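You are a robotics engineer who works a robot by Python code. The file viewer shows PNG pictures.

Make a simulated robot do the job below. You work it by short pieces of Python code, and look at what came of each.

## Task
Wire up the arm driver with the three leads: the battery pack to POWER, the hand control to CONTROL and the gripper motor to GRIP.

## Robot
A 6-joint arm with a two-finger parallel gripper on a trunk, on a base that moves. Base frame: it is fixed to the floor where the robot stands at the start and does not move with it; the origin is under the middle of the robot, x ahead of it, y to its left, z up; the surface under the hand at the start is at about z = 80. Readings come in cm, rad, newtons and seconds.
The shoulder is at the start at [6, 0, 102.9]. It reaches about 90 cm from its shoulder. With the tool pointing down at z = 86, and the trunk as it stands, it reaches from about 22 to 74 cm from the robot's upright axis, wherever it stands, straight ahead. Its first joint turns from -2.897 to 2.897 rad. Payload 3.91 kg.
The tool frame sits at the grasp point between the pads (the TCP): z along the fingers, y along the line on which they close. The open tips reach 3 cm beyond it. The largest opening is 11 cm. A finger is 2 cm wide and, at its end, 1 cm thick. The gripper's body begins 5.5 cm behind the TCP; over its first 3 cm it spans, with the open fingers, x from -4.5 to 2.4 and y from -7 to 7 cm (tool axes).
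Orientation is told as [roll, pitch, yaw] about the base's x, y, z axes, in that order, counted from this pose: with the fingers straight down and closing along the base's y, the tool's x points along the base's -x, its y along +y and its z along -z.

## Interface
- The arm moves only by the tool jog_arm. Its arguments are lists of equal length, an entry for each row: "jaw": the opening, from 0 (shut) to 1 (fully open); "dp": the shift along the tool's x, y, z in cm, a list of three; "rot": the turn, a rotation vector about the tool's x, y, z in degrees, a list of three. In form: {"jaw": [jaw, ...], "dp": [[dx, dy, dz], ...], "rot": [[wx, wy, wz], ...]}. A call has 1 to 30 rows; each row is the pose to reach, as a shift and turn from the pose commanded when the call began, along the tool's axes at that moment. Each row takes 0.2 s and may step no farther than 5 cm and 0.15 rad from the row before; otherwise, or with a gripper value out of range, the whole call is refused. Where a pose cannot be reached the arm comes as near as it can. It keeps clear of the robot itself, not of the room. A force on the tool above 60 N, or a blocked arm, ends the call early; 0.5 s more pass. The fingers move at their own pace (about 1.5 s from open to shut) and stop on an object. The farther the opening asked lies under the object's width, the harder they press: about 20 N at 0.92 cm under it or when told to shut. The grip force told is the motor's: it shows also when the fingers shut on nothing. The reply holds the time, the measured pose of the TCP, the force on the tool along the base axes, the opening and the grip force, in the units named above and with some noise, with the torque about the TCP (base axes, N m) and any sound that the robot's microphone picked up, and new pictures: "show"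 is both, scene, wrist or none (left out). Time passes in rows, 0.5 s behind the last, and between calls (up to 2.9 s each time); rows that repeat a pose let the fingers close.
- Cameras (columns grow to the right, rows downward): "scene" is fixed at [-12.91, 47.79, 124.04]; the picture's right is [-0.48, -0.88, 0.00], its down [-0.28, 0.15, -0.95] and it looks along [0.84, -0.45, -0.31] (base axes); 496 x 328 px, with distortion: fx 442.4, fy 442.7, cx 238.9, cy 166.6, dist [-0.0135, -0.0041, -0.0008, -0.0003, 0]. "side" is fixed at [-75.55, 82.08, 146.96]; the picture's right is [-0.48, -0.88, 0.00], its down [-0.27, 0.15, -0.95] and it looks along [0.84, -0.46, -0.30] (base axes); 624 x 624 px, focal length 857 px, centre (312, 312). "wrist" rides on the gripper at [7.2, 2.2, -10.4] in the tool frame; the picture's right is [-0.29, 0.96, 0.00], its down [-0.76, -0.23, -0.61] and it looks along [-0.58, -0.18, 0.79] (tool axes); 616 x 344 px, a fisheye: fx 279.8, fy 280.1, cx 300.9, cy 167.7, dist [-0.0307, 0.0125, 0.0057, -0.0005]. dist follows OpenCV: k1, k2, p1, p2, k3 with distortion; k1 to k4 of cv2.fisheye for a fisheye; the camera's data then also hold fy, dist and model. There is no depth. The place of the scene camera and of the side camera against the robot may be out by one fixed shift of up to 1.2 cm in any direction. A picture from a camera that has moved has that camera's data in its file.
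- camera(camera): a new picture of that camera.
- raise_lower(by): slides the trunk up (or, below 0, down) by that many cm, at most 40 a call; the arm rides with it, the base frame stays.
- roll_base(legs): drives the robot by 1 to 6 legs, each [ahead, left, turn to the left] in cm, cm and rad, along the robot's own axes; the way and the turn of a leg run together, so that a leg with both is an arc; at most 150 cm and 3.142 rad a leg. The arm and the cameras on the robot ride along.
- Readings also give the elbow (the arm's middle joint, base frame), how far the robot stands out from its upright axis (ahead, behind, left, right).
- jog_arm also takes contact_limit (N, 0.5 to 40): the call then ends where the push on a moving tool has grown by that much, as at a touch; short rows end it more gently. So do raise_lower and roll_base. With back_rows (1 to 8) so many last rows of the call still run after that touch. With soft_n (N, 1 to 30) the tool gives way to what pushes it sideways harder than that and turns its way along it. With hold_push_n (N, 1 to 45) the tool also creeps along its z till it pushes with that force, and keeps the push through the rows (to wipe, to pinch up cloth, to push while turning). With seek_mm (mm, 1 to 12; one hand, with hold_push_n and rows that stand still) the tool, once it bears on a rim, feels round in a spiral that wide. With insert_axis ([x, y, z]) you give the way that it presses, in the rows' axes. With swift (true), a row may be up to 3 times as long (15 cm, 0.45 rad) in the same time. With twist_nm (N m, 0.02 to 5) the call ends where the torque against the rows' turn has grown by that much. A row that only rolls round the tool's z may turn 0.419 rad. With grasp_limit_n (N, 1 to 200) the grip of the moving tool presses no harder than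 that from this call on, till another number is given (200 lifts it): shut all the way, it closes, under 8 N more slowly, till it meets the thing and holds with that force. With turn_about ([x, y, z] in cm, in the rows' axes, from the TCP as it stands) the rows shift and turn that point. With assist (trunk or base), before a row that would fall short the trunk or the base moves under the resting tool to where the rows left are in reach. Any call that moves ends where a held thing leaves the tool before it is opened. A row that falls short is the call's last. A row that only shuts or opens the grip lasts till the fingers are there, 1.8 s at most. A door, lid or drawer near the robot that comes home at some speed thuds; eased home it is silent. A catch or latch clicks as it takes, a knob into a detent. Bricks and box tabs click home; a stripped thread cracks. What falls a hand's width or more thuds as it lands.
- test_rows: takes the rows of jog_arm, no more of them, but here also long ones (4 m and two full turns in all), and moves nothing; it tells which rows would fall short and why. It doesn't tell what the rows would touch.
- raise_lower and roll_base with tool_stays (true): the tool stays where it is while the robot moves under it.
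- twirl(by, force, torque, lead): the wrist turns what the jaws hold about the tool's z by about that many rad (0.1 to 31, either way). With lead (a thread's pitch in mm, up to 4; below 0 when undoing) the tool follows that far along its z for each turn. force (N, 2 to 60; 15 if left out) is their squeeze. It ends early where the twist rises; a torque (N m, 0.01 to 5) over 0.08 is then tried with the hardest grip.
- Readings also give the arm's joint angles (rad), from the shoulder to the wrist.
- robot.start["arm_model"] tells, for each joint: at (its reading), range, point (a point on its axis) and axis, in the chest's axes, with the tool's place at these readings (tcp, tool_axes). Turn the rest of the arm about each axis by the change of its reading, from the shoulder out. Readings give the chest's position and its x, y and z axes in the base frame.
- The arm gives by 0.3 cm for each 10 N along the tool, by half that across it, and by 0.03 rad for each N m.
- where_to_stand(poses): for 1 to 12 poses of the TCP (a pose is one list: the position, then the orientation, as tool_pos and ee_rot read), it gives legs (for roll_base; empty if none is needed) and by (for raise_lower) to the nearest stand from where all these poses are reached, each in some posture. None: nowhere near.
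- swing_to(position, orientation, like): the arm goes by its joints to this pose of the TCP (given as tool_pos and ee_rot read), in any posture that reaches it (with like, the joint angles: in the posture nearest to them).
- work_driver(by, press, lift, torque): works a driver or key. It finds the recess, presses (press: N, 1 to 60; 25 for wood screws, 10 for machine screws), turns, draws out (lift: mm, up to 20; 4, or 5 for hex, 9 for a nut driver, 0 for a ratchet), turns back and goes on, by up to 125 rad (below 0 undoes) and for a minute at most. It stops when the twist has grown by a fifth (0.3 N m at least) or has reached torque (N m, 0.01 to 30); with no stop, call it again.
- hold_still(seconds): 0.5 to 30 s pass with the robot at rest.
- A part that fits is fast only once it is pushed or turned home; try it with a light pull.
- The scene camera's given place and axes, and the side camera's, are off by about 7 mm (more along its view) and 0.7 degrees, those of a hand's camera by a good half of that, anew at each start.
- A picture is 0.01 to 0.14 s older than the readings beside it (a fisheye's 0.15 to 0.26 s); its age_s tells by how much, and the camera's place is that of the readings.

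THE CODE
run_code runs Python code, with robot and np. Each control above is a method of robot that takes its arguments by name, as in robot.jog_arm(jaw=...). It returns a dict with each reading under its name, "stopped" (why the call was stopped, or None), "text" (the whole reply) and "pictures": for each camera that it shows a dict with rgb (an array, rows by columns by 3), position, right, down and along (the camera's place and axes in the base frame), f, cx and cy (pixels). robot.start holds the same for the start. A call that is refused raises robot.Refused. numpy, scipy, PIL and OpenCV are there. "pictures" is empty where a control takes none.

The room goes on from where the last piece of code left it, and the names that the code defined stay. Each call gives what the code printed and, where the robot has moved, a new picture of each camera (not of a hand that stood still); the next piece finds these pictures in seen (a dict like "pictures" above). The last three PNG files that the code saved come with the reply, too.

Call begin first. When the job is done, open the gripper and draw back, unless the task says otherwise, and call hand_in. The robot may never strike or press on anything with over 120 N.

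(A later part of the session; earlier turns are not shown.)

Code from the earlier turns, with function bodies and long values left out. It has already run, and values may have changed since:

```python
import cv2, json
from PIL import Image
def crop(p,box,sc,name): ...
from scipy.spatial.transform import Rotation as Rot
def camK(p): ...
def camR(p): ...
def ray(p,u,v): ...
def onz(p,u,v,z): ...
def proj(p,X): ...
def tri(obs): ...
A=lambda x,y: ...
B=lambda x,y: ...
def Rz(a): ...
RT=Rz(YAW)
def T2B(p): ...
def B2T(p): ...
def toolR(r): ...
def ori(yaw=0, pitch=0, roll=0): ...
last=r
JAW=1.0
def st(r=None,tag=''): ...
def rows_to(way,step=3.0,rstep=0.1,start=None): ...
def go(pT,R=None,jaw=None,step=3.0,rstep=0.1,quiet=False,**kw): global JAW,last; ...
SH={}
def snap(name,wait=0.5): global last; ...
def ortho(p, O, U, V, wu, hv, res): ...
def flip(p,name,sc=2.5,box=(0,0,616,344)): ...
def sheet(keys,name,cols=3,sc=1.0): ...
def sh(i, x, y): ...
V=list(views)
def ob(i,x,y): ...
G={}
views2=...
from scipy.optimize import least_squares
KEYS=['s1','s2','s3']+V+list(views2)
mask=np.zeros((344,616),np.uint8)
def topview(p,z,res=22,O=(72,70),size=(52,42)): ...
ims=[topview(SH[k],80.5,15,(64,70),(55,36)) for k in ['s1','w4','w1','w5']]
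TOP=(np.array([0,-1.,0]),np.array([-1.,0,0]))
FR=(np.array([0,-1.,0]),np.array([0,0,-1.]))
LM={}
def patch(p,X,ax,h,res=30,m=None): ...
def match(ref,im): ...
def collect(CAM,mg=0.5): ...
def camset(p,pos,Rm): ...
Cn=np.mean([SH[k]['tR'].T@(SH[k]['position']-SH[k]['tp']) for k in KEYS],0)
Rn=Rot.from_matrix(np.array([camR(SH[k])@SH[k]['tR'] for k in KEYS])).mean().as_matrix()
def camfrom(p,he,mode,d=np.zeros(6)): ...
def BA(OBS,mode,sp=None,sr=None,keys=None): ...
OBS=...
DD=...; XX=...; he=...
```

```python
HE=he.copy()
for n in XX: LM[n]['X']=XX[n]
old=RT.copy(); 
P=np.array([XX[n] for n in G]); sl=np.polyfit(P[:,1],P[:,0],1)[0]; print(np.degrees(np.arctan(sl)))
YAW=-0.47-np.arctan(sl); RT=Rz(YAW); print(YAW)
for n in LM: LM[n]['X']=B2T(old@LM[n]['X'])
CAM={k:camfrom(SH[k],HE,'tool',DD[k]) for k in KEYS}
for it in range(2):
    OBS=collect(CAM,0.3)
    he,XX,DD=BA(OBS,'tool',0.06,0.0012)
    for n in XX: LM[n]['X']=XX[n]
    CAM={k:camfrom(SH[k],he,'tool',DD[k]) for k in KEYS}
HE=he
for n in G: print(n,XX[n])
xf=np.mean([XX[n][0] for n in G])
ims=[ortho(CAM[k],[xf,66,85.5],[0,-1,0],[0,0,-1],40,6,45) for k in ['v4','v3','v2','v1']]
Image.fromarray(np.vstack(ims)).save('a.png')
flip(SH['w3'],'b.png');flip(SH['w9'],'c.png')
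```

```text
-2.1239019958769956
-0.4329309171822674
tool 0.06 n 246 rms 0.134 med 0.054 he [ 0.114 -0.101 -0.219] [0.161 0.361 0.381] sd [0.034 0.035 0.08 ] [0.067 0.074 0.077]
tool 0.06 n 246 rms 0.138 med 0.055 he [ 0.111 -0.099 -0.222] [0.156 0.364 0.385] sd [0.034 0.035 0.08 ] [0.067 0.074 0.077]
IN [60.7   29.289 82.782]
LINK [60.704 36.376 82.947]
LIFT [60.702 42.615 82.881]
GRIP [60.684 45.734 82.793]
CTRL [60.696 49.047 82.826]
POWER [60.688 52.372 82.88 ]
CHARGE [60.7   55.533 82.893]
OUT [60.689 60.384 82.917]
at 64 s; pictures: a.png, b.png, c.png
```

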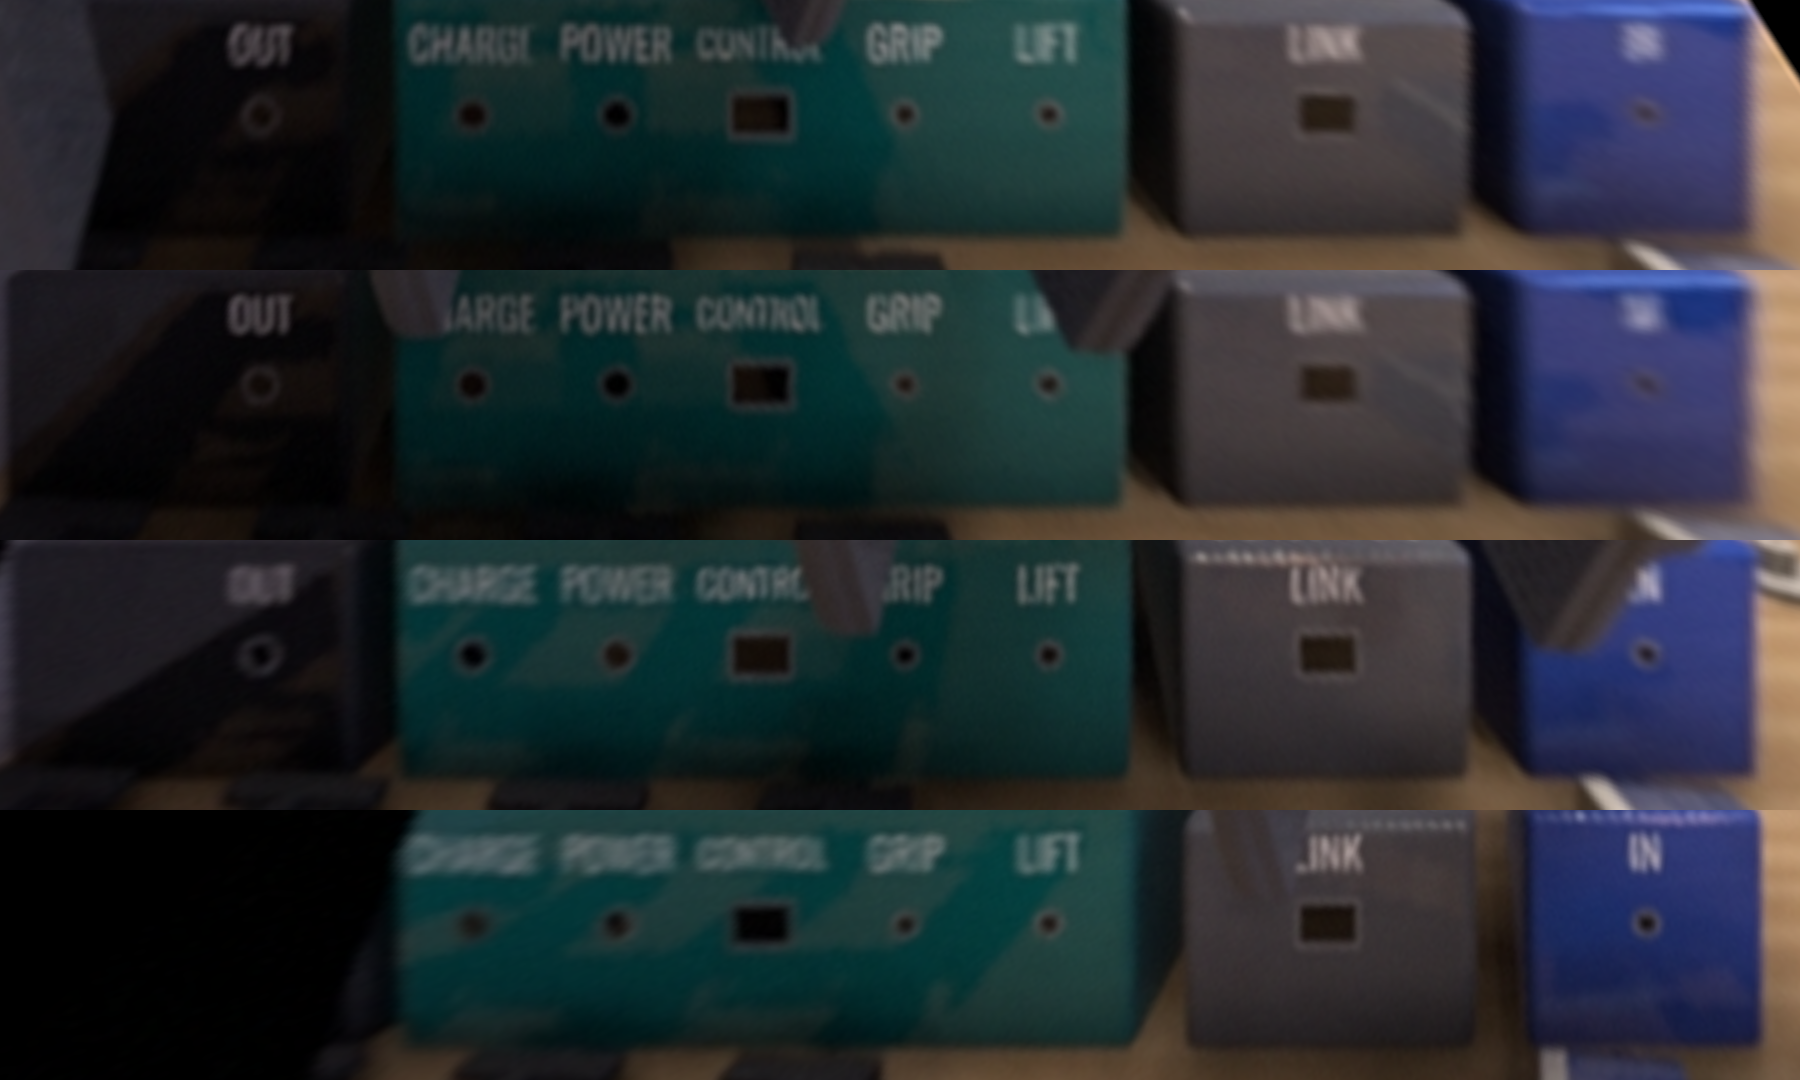

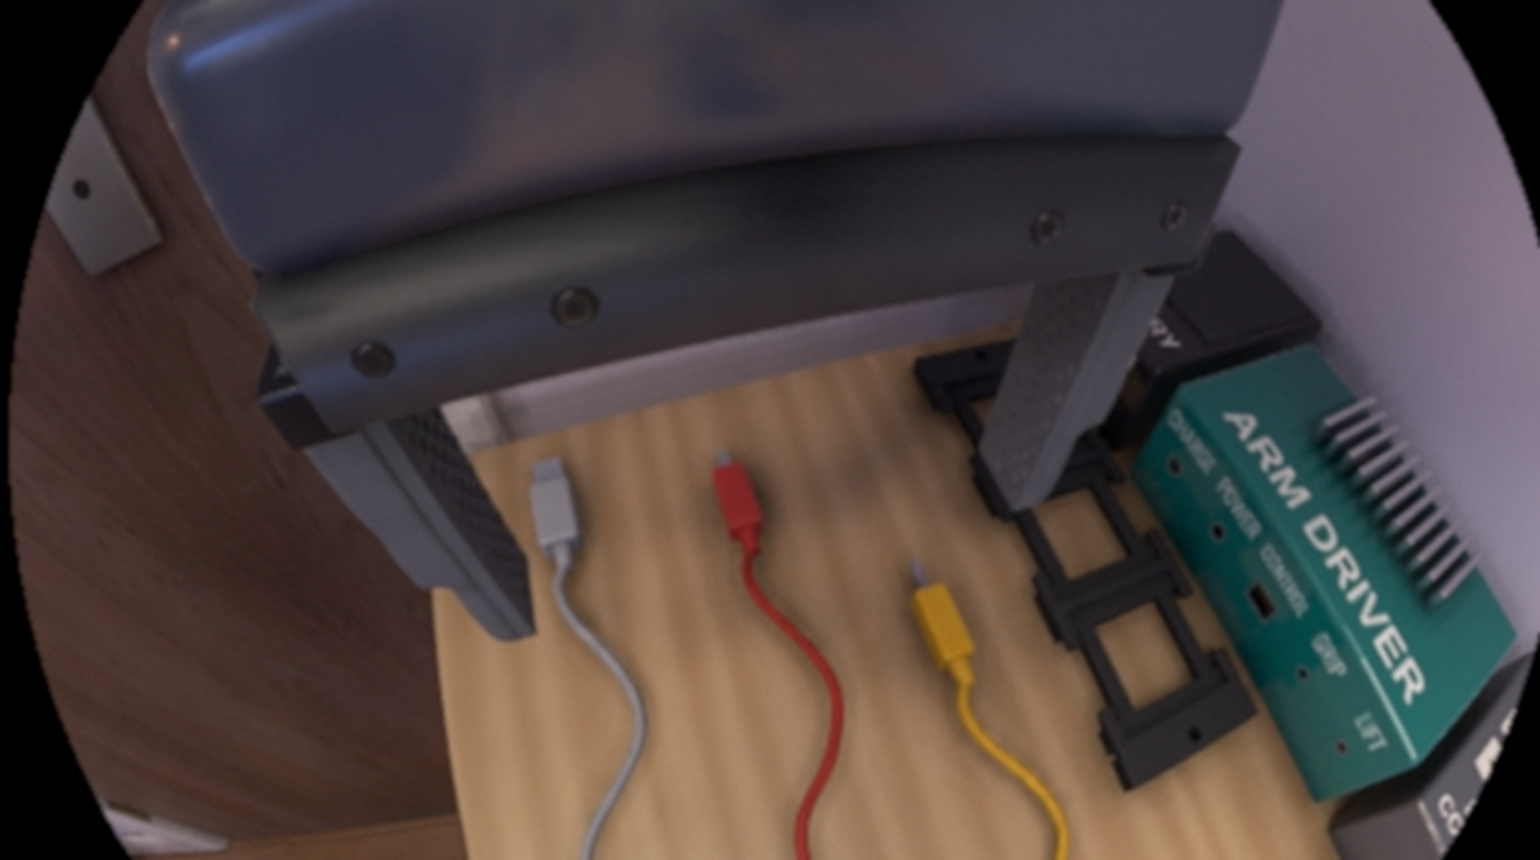

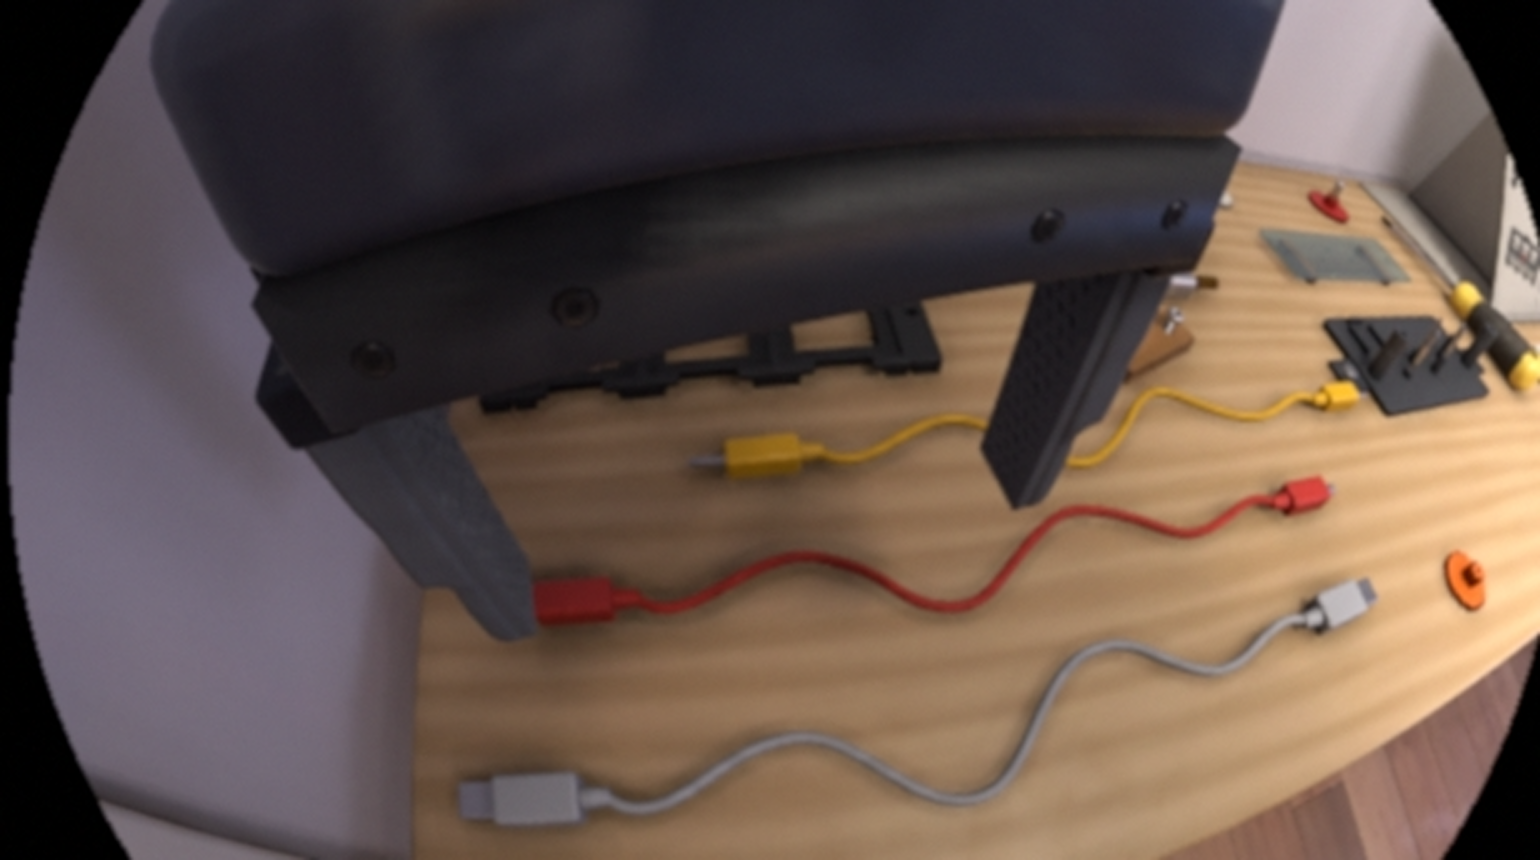

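```python
def fl(x,y,sc=2.5): return (615-((x+.5)/sc-.5),343-((y+.5)/sc-.5))
def tri2(obs):
    A_=np.zeros((2,2));b=np.zeros(2)
    for p,u,v in obs:
        d=B2T(ray(p,u,v))[:2];d/=np.linalg.norm(d);M=np.eye(2)-np.outer(d,d);A_+=M;b+=M@B2T(p['position'])[:2]
    return np.linalg.solve(A_,b)
print('corner',tri2([(CAM['s2'],*fl(115,85)),(CAM['s2'],*fl(215,410)),(CAM['s3'],*fl(20,410)),(CAM['s3'],*fl(90,550)),(CAM['s1'],(1350+.5)/2.5,555/2.5),(CAM['s1'],1460/2.5,730/2.5)]))
print('door frame',tri2([(CAM['w9'],*fl(110,800)),(CAM['w9'],*fl(330,855)),(CAM['w3'],*fl(497,400)),(CAM['w3'],*fl(508,435))]))
print('table left edge',B2T(onz(CAM['w9'],*fl(415,700),80.2)),B2T(onz(CAM['w3'],*fl(700,392),80.2)),B2T(onz(CAM['w3'],*fl(450,700),80.2)))
print('skirting on floor',B2T(onz(CAM['w3'],*fl(510,435),0)),B2T(onz(CAM['w3'],*fl(300,838),0)))
ims=[topview(CAM[k],80.7,20,(64,70),(50,34)) for k in ['w4','w9','w3','w6']]
Image.fromarray(np.vstack([np.hstack(ims[i:i+2]) for i in range(0,4,2)])).save('b.png')
ims=[ortho(CAM[k],[78,60+0,110],[0,-1,0],[0,0,-1],1,1,10) for k in ['s1']]
sheet(['w1','w2','w4','v3'],'a.png',2,1.5)
```

```text
corner [75.71  70.735]
door frame [35.729 69.734]
table left edge [41.543 66.958 80.2  ] [44.793 66.967 80.2  ] [32.748 56.183 80.2  ]
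skirting on floor [ 17.306 139.938   0.   ] [-31.87   69.402   0.   ]
at 64 s; pictures: b.png, a.png
```

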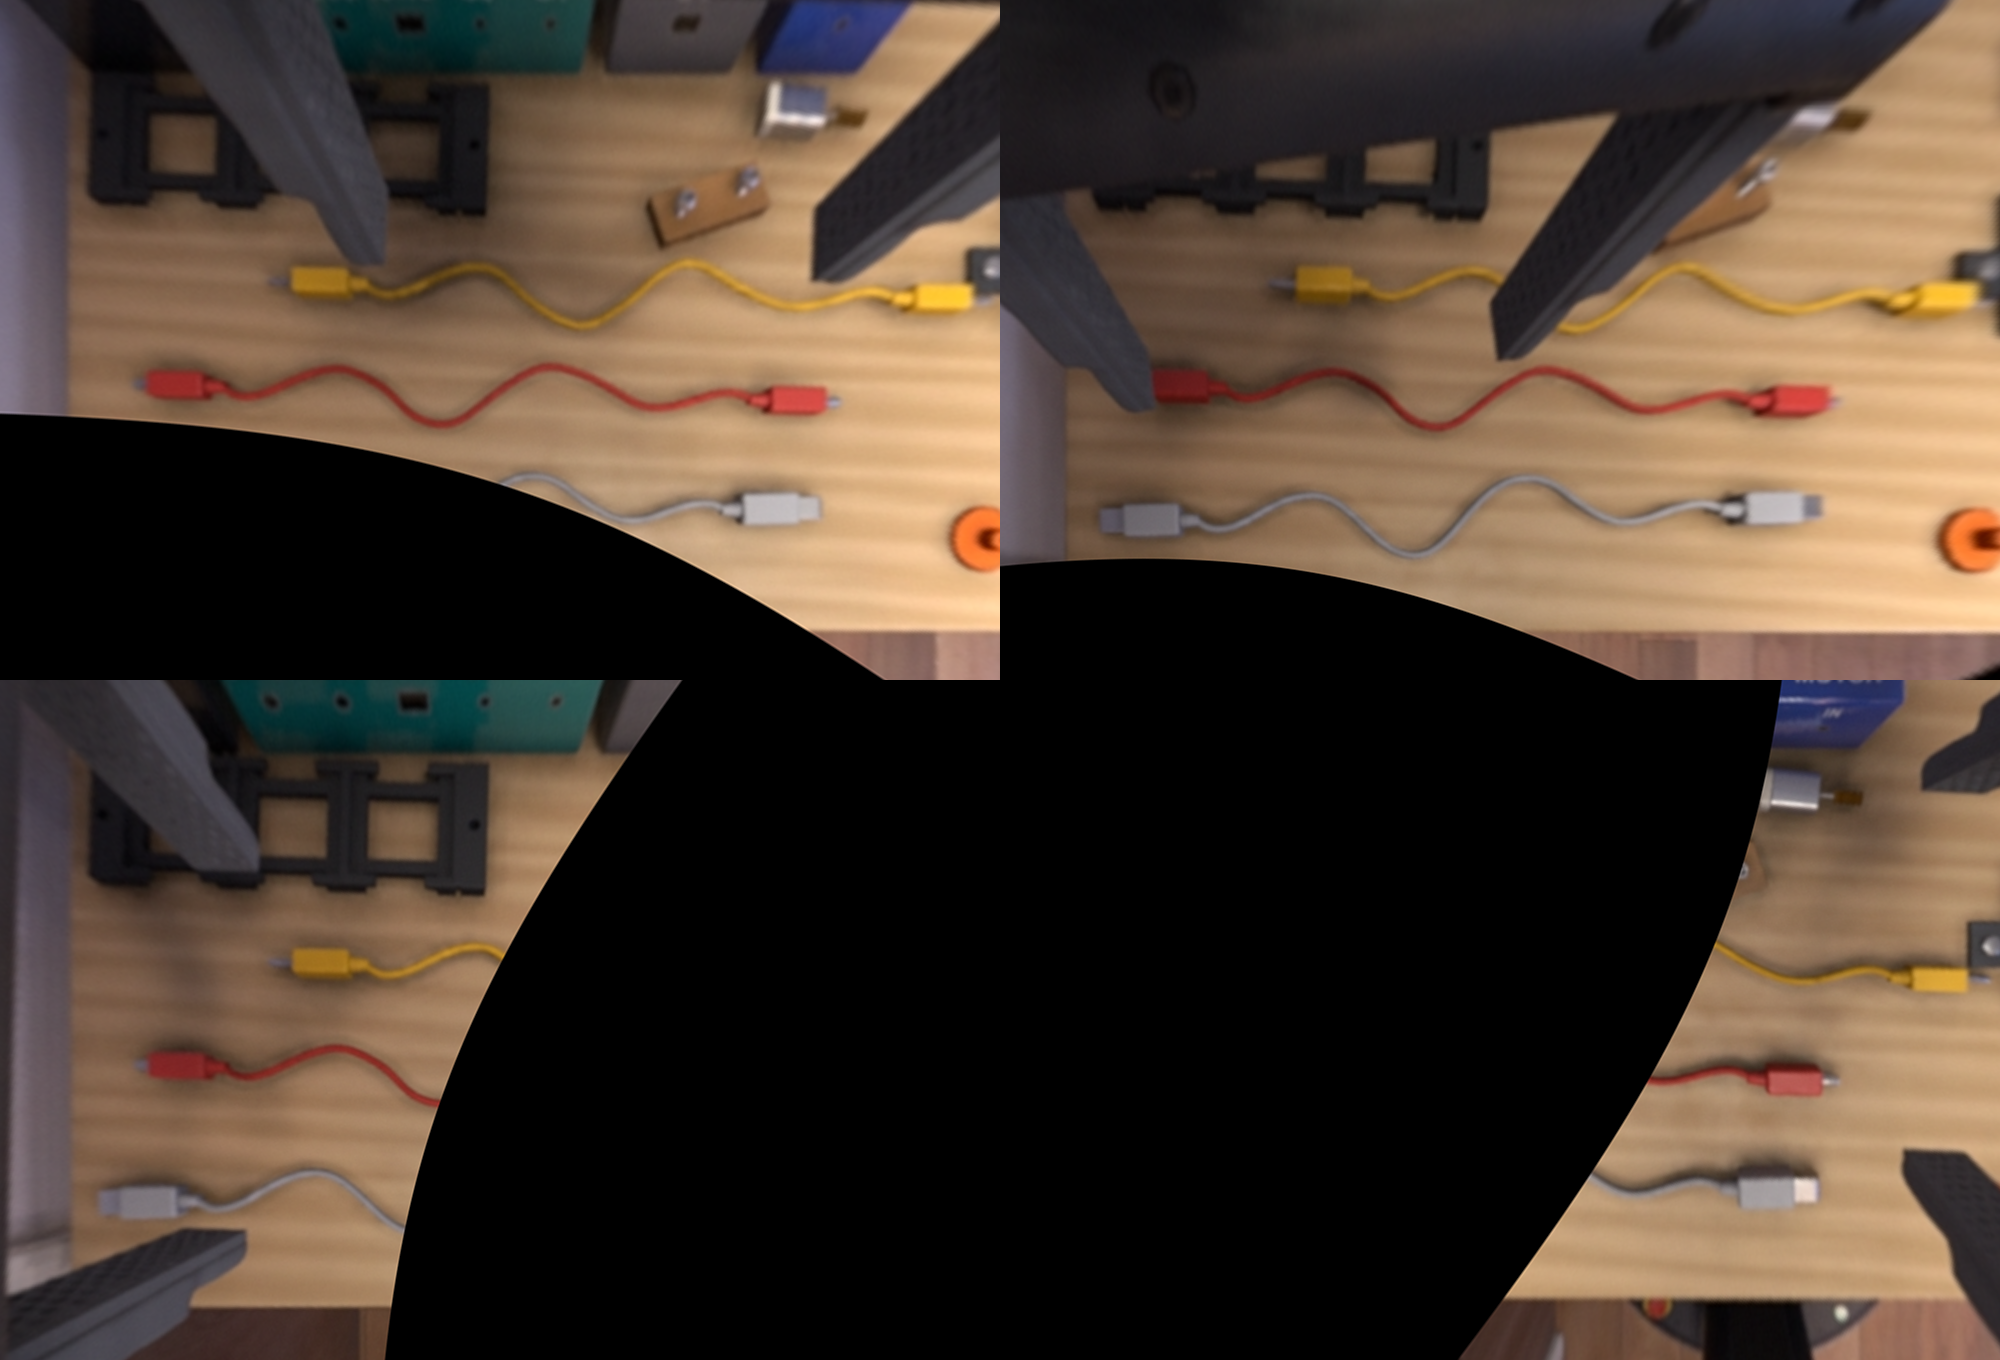

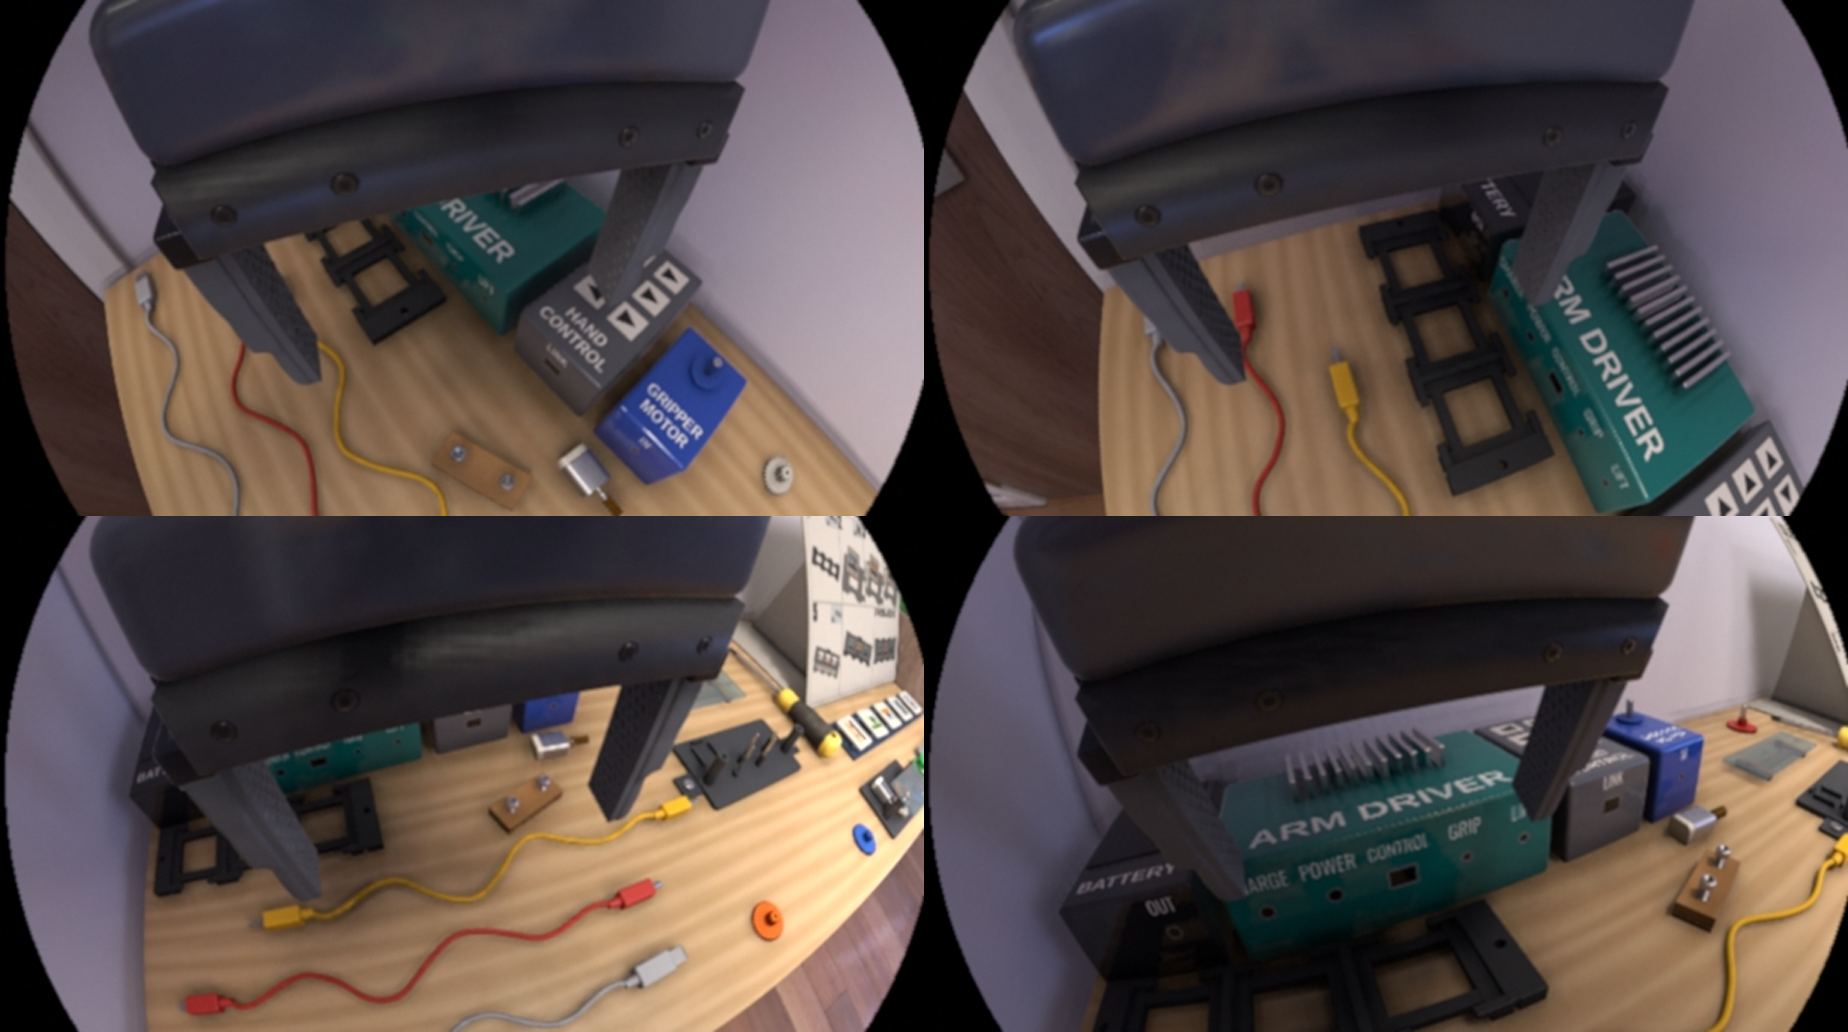

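```python
def rel(dT,n=1,jaw=None,rot=None,hold=0,quiet=False,**kw):
    global last,JAW
    if jaw is not None: JAW=jaw
    d=toolR(last).T@T2B(dT); w=np.zeros(3) if rot is None else toolR(last).T@T2B(rot)
    fr=[i/n for i in range(1,n+1)]+[1]*hold
    last=robot.jog_arm(jaw=[JAW]*len(fr),dp=[(d*f).tolist() for f in fr],rot=[(w*f).tolist() for f in fr],**kw)
    if not quiet or last['stopped']: st()
    return last
def grip(cm,hold=2,**kw): return rel([0,0,0],1,jaw=cm/11,hold=hold,**kw)
go([46,52,92],ori(45)); go([50.3,59,88],ori(90))
for o in (7,4,2,0):
    grip(o); snap('f%d'%o)
go([50.3,60.5,84.2],ori(90),step=1.5)
rel([0,0,-1.6],16,contact_limit=2.5); print(last['text'])
last=robot.hold_still(seconds=1); print(last['text'])
snap('touch')
rel([0,0,3],2)
sheet(['f7','f4','f2','f0'],'a.png',2,1.5)
```

```text
t 66.0 T [45.86 51.8  91.98] rpy [ 0.   -0.23 45.43] F [0.1 0.4 0.3] tq [ 0.   -0.03 -0.01] op 10.98 ff 0.1 stop None []
 t 68.3 T [50.52 59.01 87.87] rpy [-0.23 -0.11 89.66] F [ 0.1  0.4 -0.5] tq [0.02 0.01 0.02] op 10.98 ff 0.0 stop None []
 t 69.6 T [50.5  59.   87.87] rpy [-0.11  0.   89.66] F [ 0.4 -0.   0.6] tq [-0.   -0.02  0.02] op 7.01 ff 0.1 stop None []
 t 71.3 T [50.45 59.08 87.85] rpy [-0.11  0.   89.66] F [-0.5  0.6  0.1] tq [0.01 0.   0.  ] op 4.0 ff 0.0 stop None []
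 t 73.0 T [50.35 59.12 87.94] rpy [ 0.11  0.11 89.72] F [0.9 0.2 0.2] tq [ 0.03 -0.03 -0.01] op 2.01 ff 0.1 stop None []
 t 74.7 T [50.33 59.11 87.94] rpy [ 0.11  0.11 89.72] F [-0.3 -0.   0.2] tq [ 0.   -0.01  0.02] op 0.01 ff 16.0 stop None []
 t 76.3 T [50.39 60.35 84.19] rpy [ 0.11  0.11 89.72] F [-0.  -0.4 -0.3] tq [0.05 0.03 0.01] op 0.01 ff 16.2 stop None []
 t 79.7 T [50.4  60.44 82.95] rpy [ 0.11  0.11 89.72] F [ 0.7 -0.2  0.3] tq [-0.02 -0.02 -0.01] op 0.01 ff 16.1 stop stopped in row 15: the force on the tool changed by as much as was asked; the commanded pose now lies on the row's line, as far along as the tool got []
time: 79.7
tool_pos: [71.11, 33.72, 82.95]
ee_rot: [0.002, 0.002, 1.133]
ft_force: [0.5, -0.5, 0.3]
torque: [-0.03, -0.01, -0.01]
opening: 0.01
finger_force: 16.1
joint angles: [-0.695, 1.042, 0.0, 1.086, -0.002, 1.014, -0.916]
elbow: [44.79, 27.81, 123.96]
joints allow a turn about the tool's z of: [3.84, -2.094]
trunk travel left (down, up): [-46.9, 12.1]
robot x, y, heading: [10.31, 23.96, -0.479]
stands out: [55.5, 29.6, 42.2, 29.6]
chest position: [10.26, 24.36, 102.88]
chest axes: [[0.8874, -0.4611, -0.0008], [0.4611, 0.8874, -0.0014], [0.0014, 0.0009, 1.0]]
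stopped in row 15: the force on the tool changed by as much as was asked; the commanded pose now lies on the row's line, as far along as the tool got
time: 80.7
tool_pos: [71.16, 33.67, 82.95]
ee_rot: [0.002, 0.002, 1.133]
ft_force: [-0.9, -0.7, -0.9]
mean force: [-0.16, -0.01, -0.05]
torque: [0.01, -0.02, 0.02]
opening: 0.01
finger_force: 15.4
joint angles: [-0.693, 1.042, 0.0, 1.084, -0.002, 1.016, -0.918]
elbow: [44.79, 27.81, 123.96]
trunk travel left (down, up): [-46.9, 12.1]
robot x, y, heading: [10.31, 23.96, -0.479]
stands out: [55.6, 29.6, 42.2, 29.6]
chest position: [10.26, 24.36, 102.88]
chest axes: [[0.8874, -0.4611, -0.0009], [0.4611, 0.8874, -0.0014], [0.0014, 0.0008, 1.0]]
 t 81.9 T [50.42 60.38 85.97] rpy [ 0.    0.11 89.72] F [-0.2 -0.1  0.6] tq [-0.   -0.01  0.01] op 0.01 ff 15.8 stop None []
at 82 s; pictures: scene, wrist, side, a.png
```

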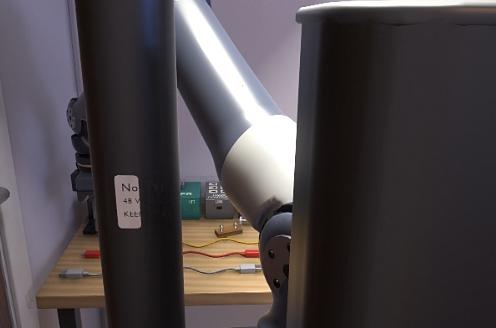

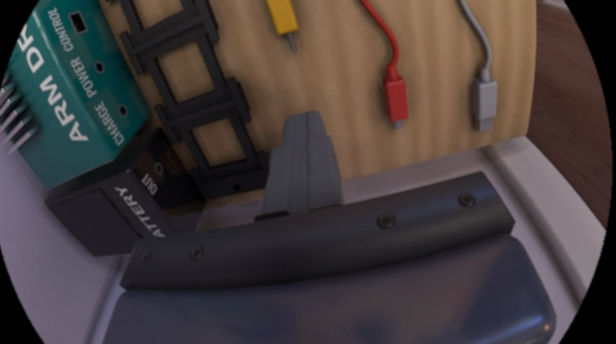

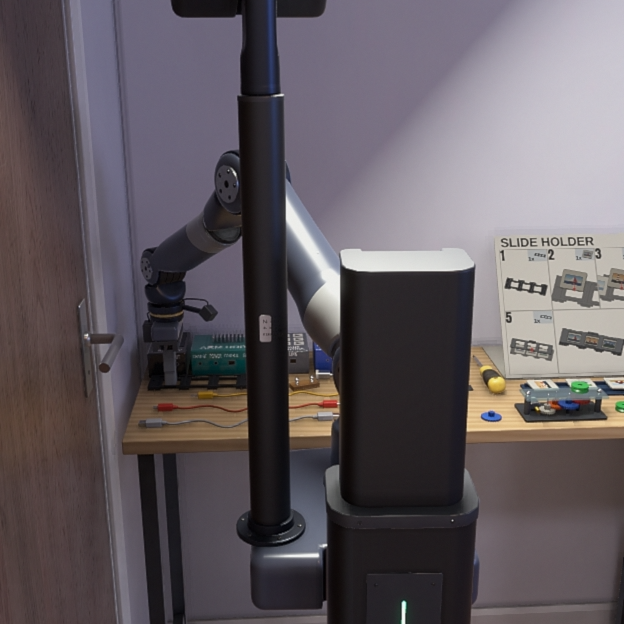

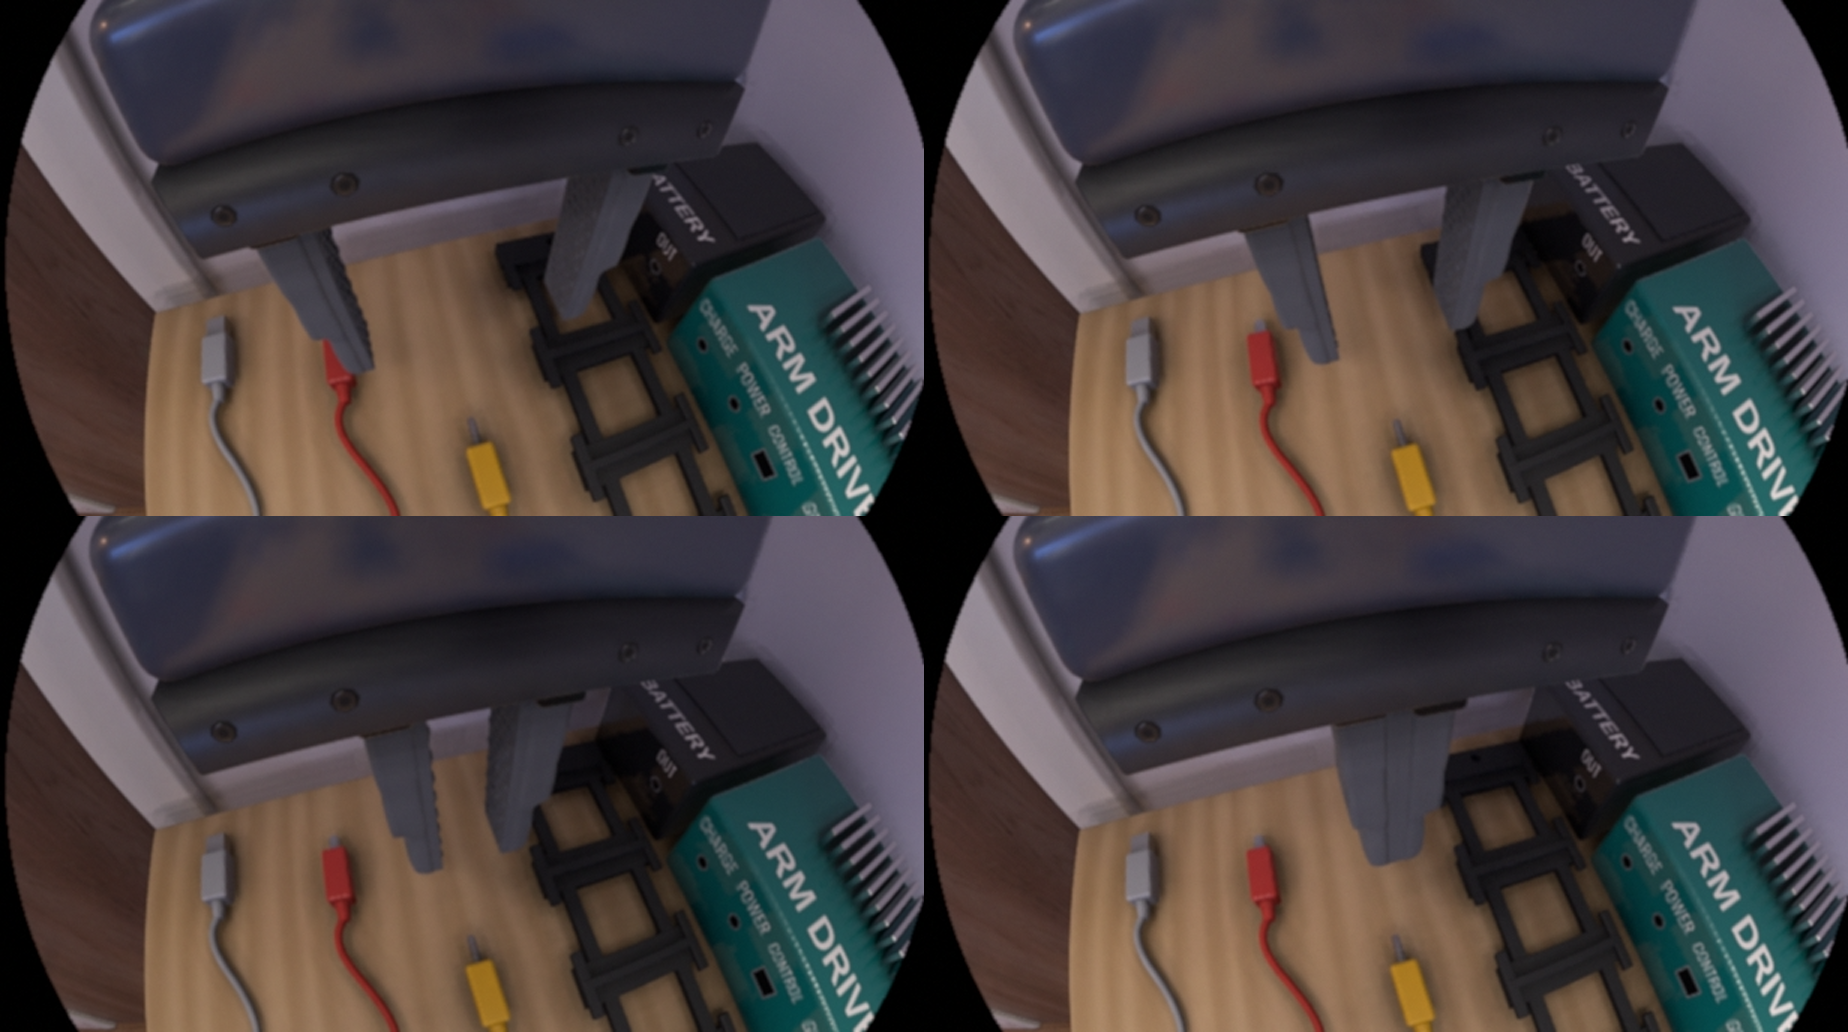

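```python
CAMP=Cn+HE[:3]; CAMR=Rot.from_rotvec(HE[3:]).as_matrix()@Rn
TC=camset(SH['f0'],CAMP,CAMR)   # camera in tool frame
def fmask(op):
    m=np.zeros((344,616),np.uint8); cv2.circle(m,(301,168),296,255,-1)
    cv2.fillPoly(m,[np.array([[98,344],[120,280],[130,232],[210,218],[330,198],[434,176],[490,165],[517,178],[520,230],[555,310],[560,344]])],0)
    for s_ in(1,-1):
        for (t,z0,z1) in((1.15,-6,3.1),(1.7,-6,1.0)):
            P=np.array([[x,s_*(op/2+y),z] for x in(-1.1,1.1) for y in(-0.1,t) for z in np.linspace(z0,z1,4)])
            cv2.fillConvexPoly(m,cv2.convexHull(proj(TC,P).astype(np.int32)),0)
    return m
FIX=[n for n in XX if n[0]!='c' and n!='h1']
def locate(p,names=None,verbose=True,extra=None):
    m=fmask(p['l']['opening']); 
    if extra is not None: m=m&extra
    d=np.zeros(6)
    for it,mg in enumerate((0.5,0.25)):
        c=camfrom(p,HE,'tool',d); P=[];uv=[];nm=[]
        for n in names or FIX:
            L=LM[n]
            if 'ref' not in L: continue
            _,ok,sv=patch(c,L['X'],L['ax'],L['h']+0.05,m=m)
            nrm=np.cross(L['ax'][1],L['ax'][0])
            if not ok or sv<4 or (B2T(c['position'])-L['X'])@nrm<=0: continue
            q=match(L['ref'],patch(c,L['X'],L['ax'],L['h']+mg)[0])
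            if q and q[2]>0.75:
                P.append(T2B(L['X']));nm.append(n);uv.append(proj(c,T2B(L['X']+(q[0]*L['ax'][0]+q[1]*L['ax'][1])/30))[0])
        if len(P)<2:
            if verbose: print('few landmarks',nm)
            return c
        P=np.array(P);uv=np.array(uv)
        f=lambda d: np.r_[((proj(camfrom(p,HE,'tool',d),P)-uv)/0.2).ravel(),d[:3]/0.1,d[3:]/0.0012]
        d=least_squares(f,d,loss='soft_l1',x_scale=[.1]*3+[.001]*3).x
    c=camfrom(p,HE,'tool',d); e=proj(c,P)-uv
    if verbose: print('loc n',len(P),'rms %.2f'%np.sqrt((e**2).mean()),'TCP',B2T(c['TP']),'corr',B2T(d[:3]),np.degrees(B2T(d[3:])).round(2))
    return c
# refresh references with final cameras
for n,L in LM.items():
    if 'kr' in L: L['ref']=patch(CAM[L['kr']],L['X'],L['ax'],L['h'])[0]
for k in ['f7','f4','f2','f0','touch']: CAM[k]=locate(SH[k])
def overlay(p,cam,segs,box,sc,col=(0,255,0),gain=1.0):
    x0,y0,x1,y1=box
    im=cv2.resize(np.clip(p['rgb'][y0:y1,x0:x1].astype(np.float32)*gain,0,255).astype(np.uint8),None,fx=sc,fy=sc,interpolation=cv2.INTER_CUBIC)
    for sg in segs:
        uv=(proj(cam,sg)-[x0,y0]+.5)*sc-.5
        cv2.polylines(im,[(uv*16).astype(np.int32)],False,col,1,cv2.LINE_AA,4)
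    return np.ascontiguousarray(im[::-1,::-1])
def fsegs(op):
    S=[]
    for s_ in(1,-1):
        y=s_*op/2
        S.append(np.array([[1,y,z] for z in np.linspace(-3,3,7)]+[[-1,y,z] for z in np.linspace(3,-3,7)]))
        S.append(np.array([[1,y,3],[1,y+s_,3],[1,y+s_,1]]))
    return S
ims=[overlay(SH[k],TC,fsegs(SH[k]['l']['opening']),(180,70,460,210),3,gain=1.5) for k in ['w9','f7','f4','f2','f0','touch']]
Image.fromarray(np.vstack([np.hstack(ims[i:i+2]) for i in range(0,6,2)])).save('a.png')
```

```text
loc n 10 rms 0.11 TCP [50.384 59.013 87.89 ] corr [-0.113  0.015  0.02 ] [-0.02 -0.    0.03]
loc n 11 rms 0.10 TCP [50.36  59.099 87.885] corr [-0.086  0.014  0.035] [-0.04 -0.01  0.05]
loc n 11 rms 0.11 TCP [50.426 59.082 87.937] corr [ 0.073 -0.037 -0.003] [-0.   -0.01  0.02]
loc n 11 rms 0.10 TCP [50.4   59.068 87.932] corr [ 0.074 -0.038 -0.008] [-0.02 -0.    0.03]
loc n 6 rms 0.11 TCP [50.445 60.439 83.014] corr [-0.024  0.022  0.054] [-0.03 -0.01  0.04]
at 82 s; pictures: a.png
```

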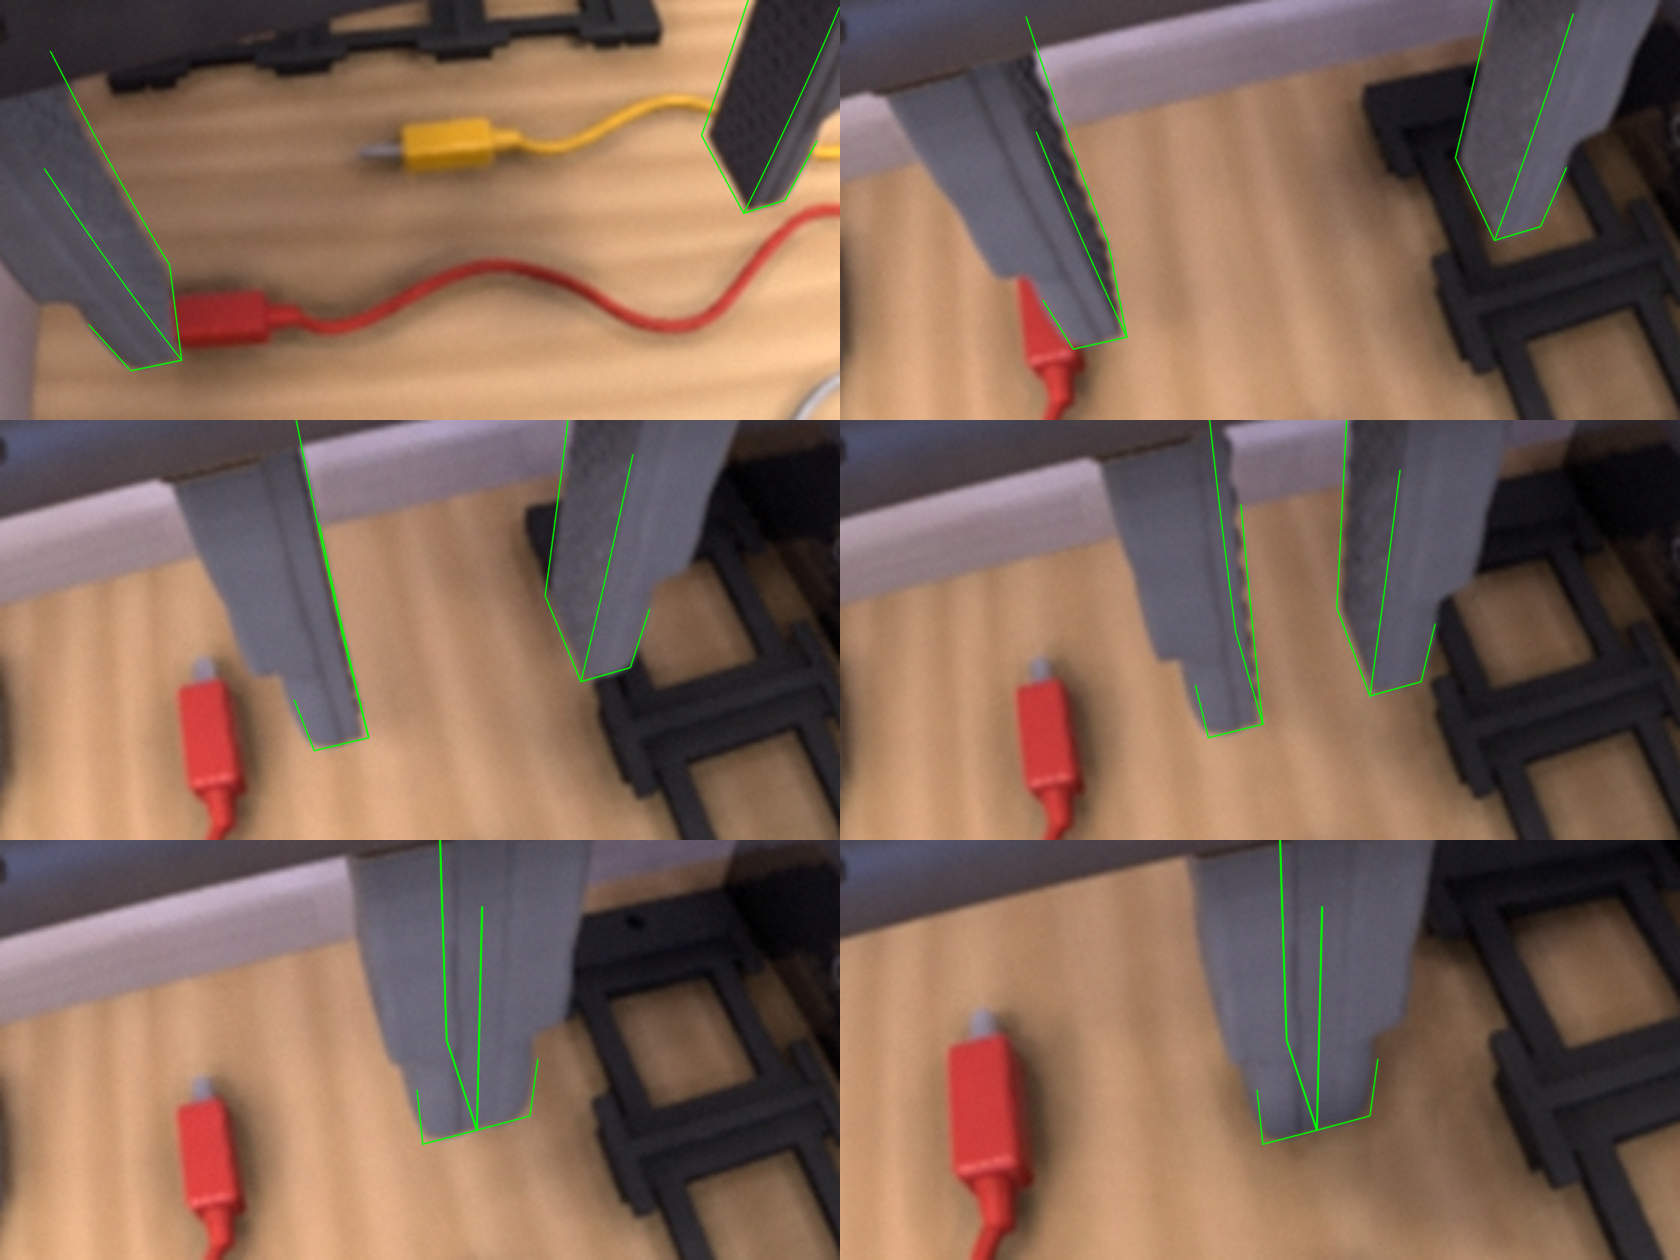

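```python
go([49.8,54,87],ori(90),jaw=7/11); grip(7); snap('y1'); CAM['y1']=locate(SH['y1'])
go([50,54,87.5],ori(45)); snap('y2'); CAM['y2']=locate(SH['y2'])
go([50,54,87.5],ori(0,20)); snap('y3'); CAM['y3']=locate(SH['y3'])
def psegs(dim,pos,Rp):
    # plug frame: x forward (pin), origin at the body's centre
    L,W,H,pl,pw,ph=dim; S=[]
    def box(x0,x1,w,h):
        for x in(x0,x1): S.append([[x,-w/2,-h/2],[x,w/2,-h/2],[x,w/2,h/2],[x,-w/2,h/2],[x,-w/2,-h/2]])
        for y in(-w/2,w/2):
            for z in(-h/2,h/2): S.append([[x0,y,z],[x1,y,z]])
    box(-L/2,L/2,W,H)
    if ph: box(L/2,L/2+pl,pw,ph)
    else:
        a=np.linspace(0,2*np.pi,17)
        for x in(L/2,L/2+pl): S.append(np.c_[np.full(17,x),pw/2*np.cos(a),pw/2*np.sin(a)])
    return [np.array(s_)@Rp.T+pos for s_ in S]
def pview(k,dim,pT,yaw,sc=8,hw=45,gain=1.3,draw=True):
    c=CAM[k]; u,v=proj(c,T2B(pT))[0].astype(int); u=int(np.clip(u,hw,616-hw));v=int(np.clip(v,hw,344-hw))
    return overlay(SH[k],c,psegs(dim,T2B(pT),RT@Rz(np.radians(yaw))) if draw else [],(u-hw,v-hw,u+hw,v+hw),sc,gain=gain)
DY=[2.8,1.2,1.1,1.2,0.35,0]
ks=['y1','y2','y3']
Image.fromarray(np.vstack([np.hstack([pview(k,DY,[49.8,53.95,80.55],90,6,48,draw=d) for k in ks]) for d in(0,1)])).save('a.png')
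```

```text
t 83.0 T [49.67 53.95 86.94] rpy [-0.4  -0.29 90.07] F [0.5 0.6 0.8] tq [-0.04  0.01 -0.01] op 6.65 ff 0.2 stop None []
 t 83.7 T [49.69 53.9  86.96] rpy [-0.34 -0.23 90.12] F [-0.9 -0.1 -0.5] tq [-0.01  0.02 -0.01] op 7.04 ff 0.0 stop None []
loc n 13 rms 0.11 TCP [49.718 53.903 86.984] corr [ 0.022 -0.01   0.024] [ 0.01 -0.01 -0.  ]
 t 86.4 T [50.19 54.12 87.58] rpy [-0.06  0.   45.09] F [-0.2  0.2  0.3] tq [ 0.04  0.02 -0.02] op 7.04 ff 0.2 stop None []
loc n 10 rms 0.11 TCP [50.136 54.098 87.482] corr [-0.046 -0.029 -0.098] [ 0.07  0.03 -0.03]
 t 89.0 T [49.87 53.94 87.53] rpy [  0.   -19.6   -0.23] F [-0.1 -0.5  0.6] tq [-0.03 -0.   -0.03] op 7.04 ff 0.1 stop None []
loc n 4 rms 0.10 TCP [49.945 53.997 87.514] corr [ 0.065  0.075 -0.006] [-0.01 -0.    0.04]
at 90 s; pictures: scene, wrist, side, a.png
```

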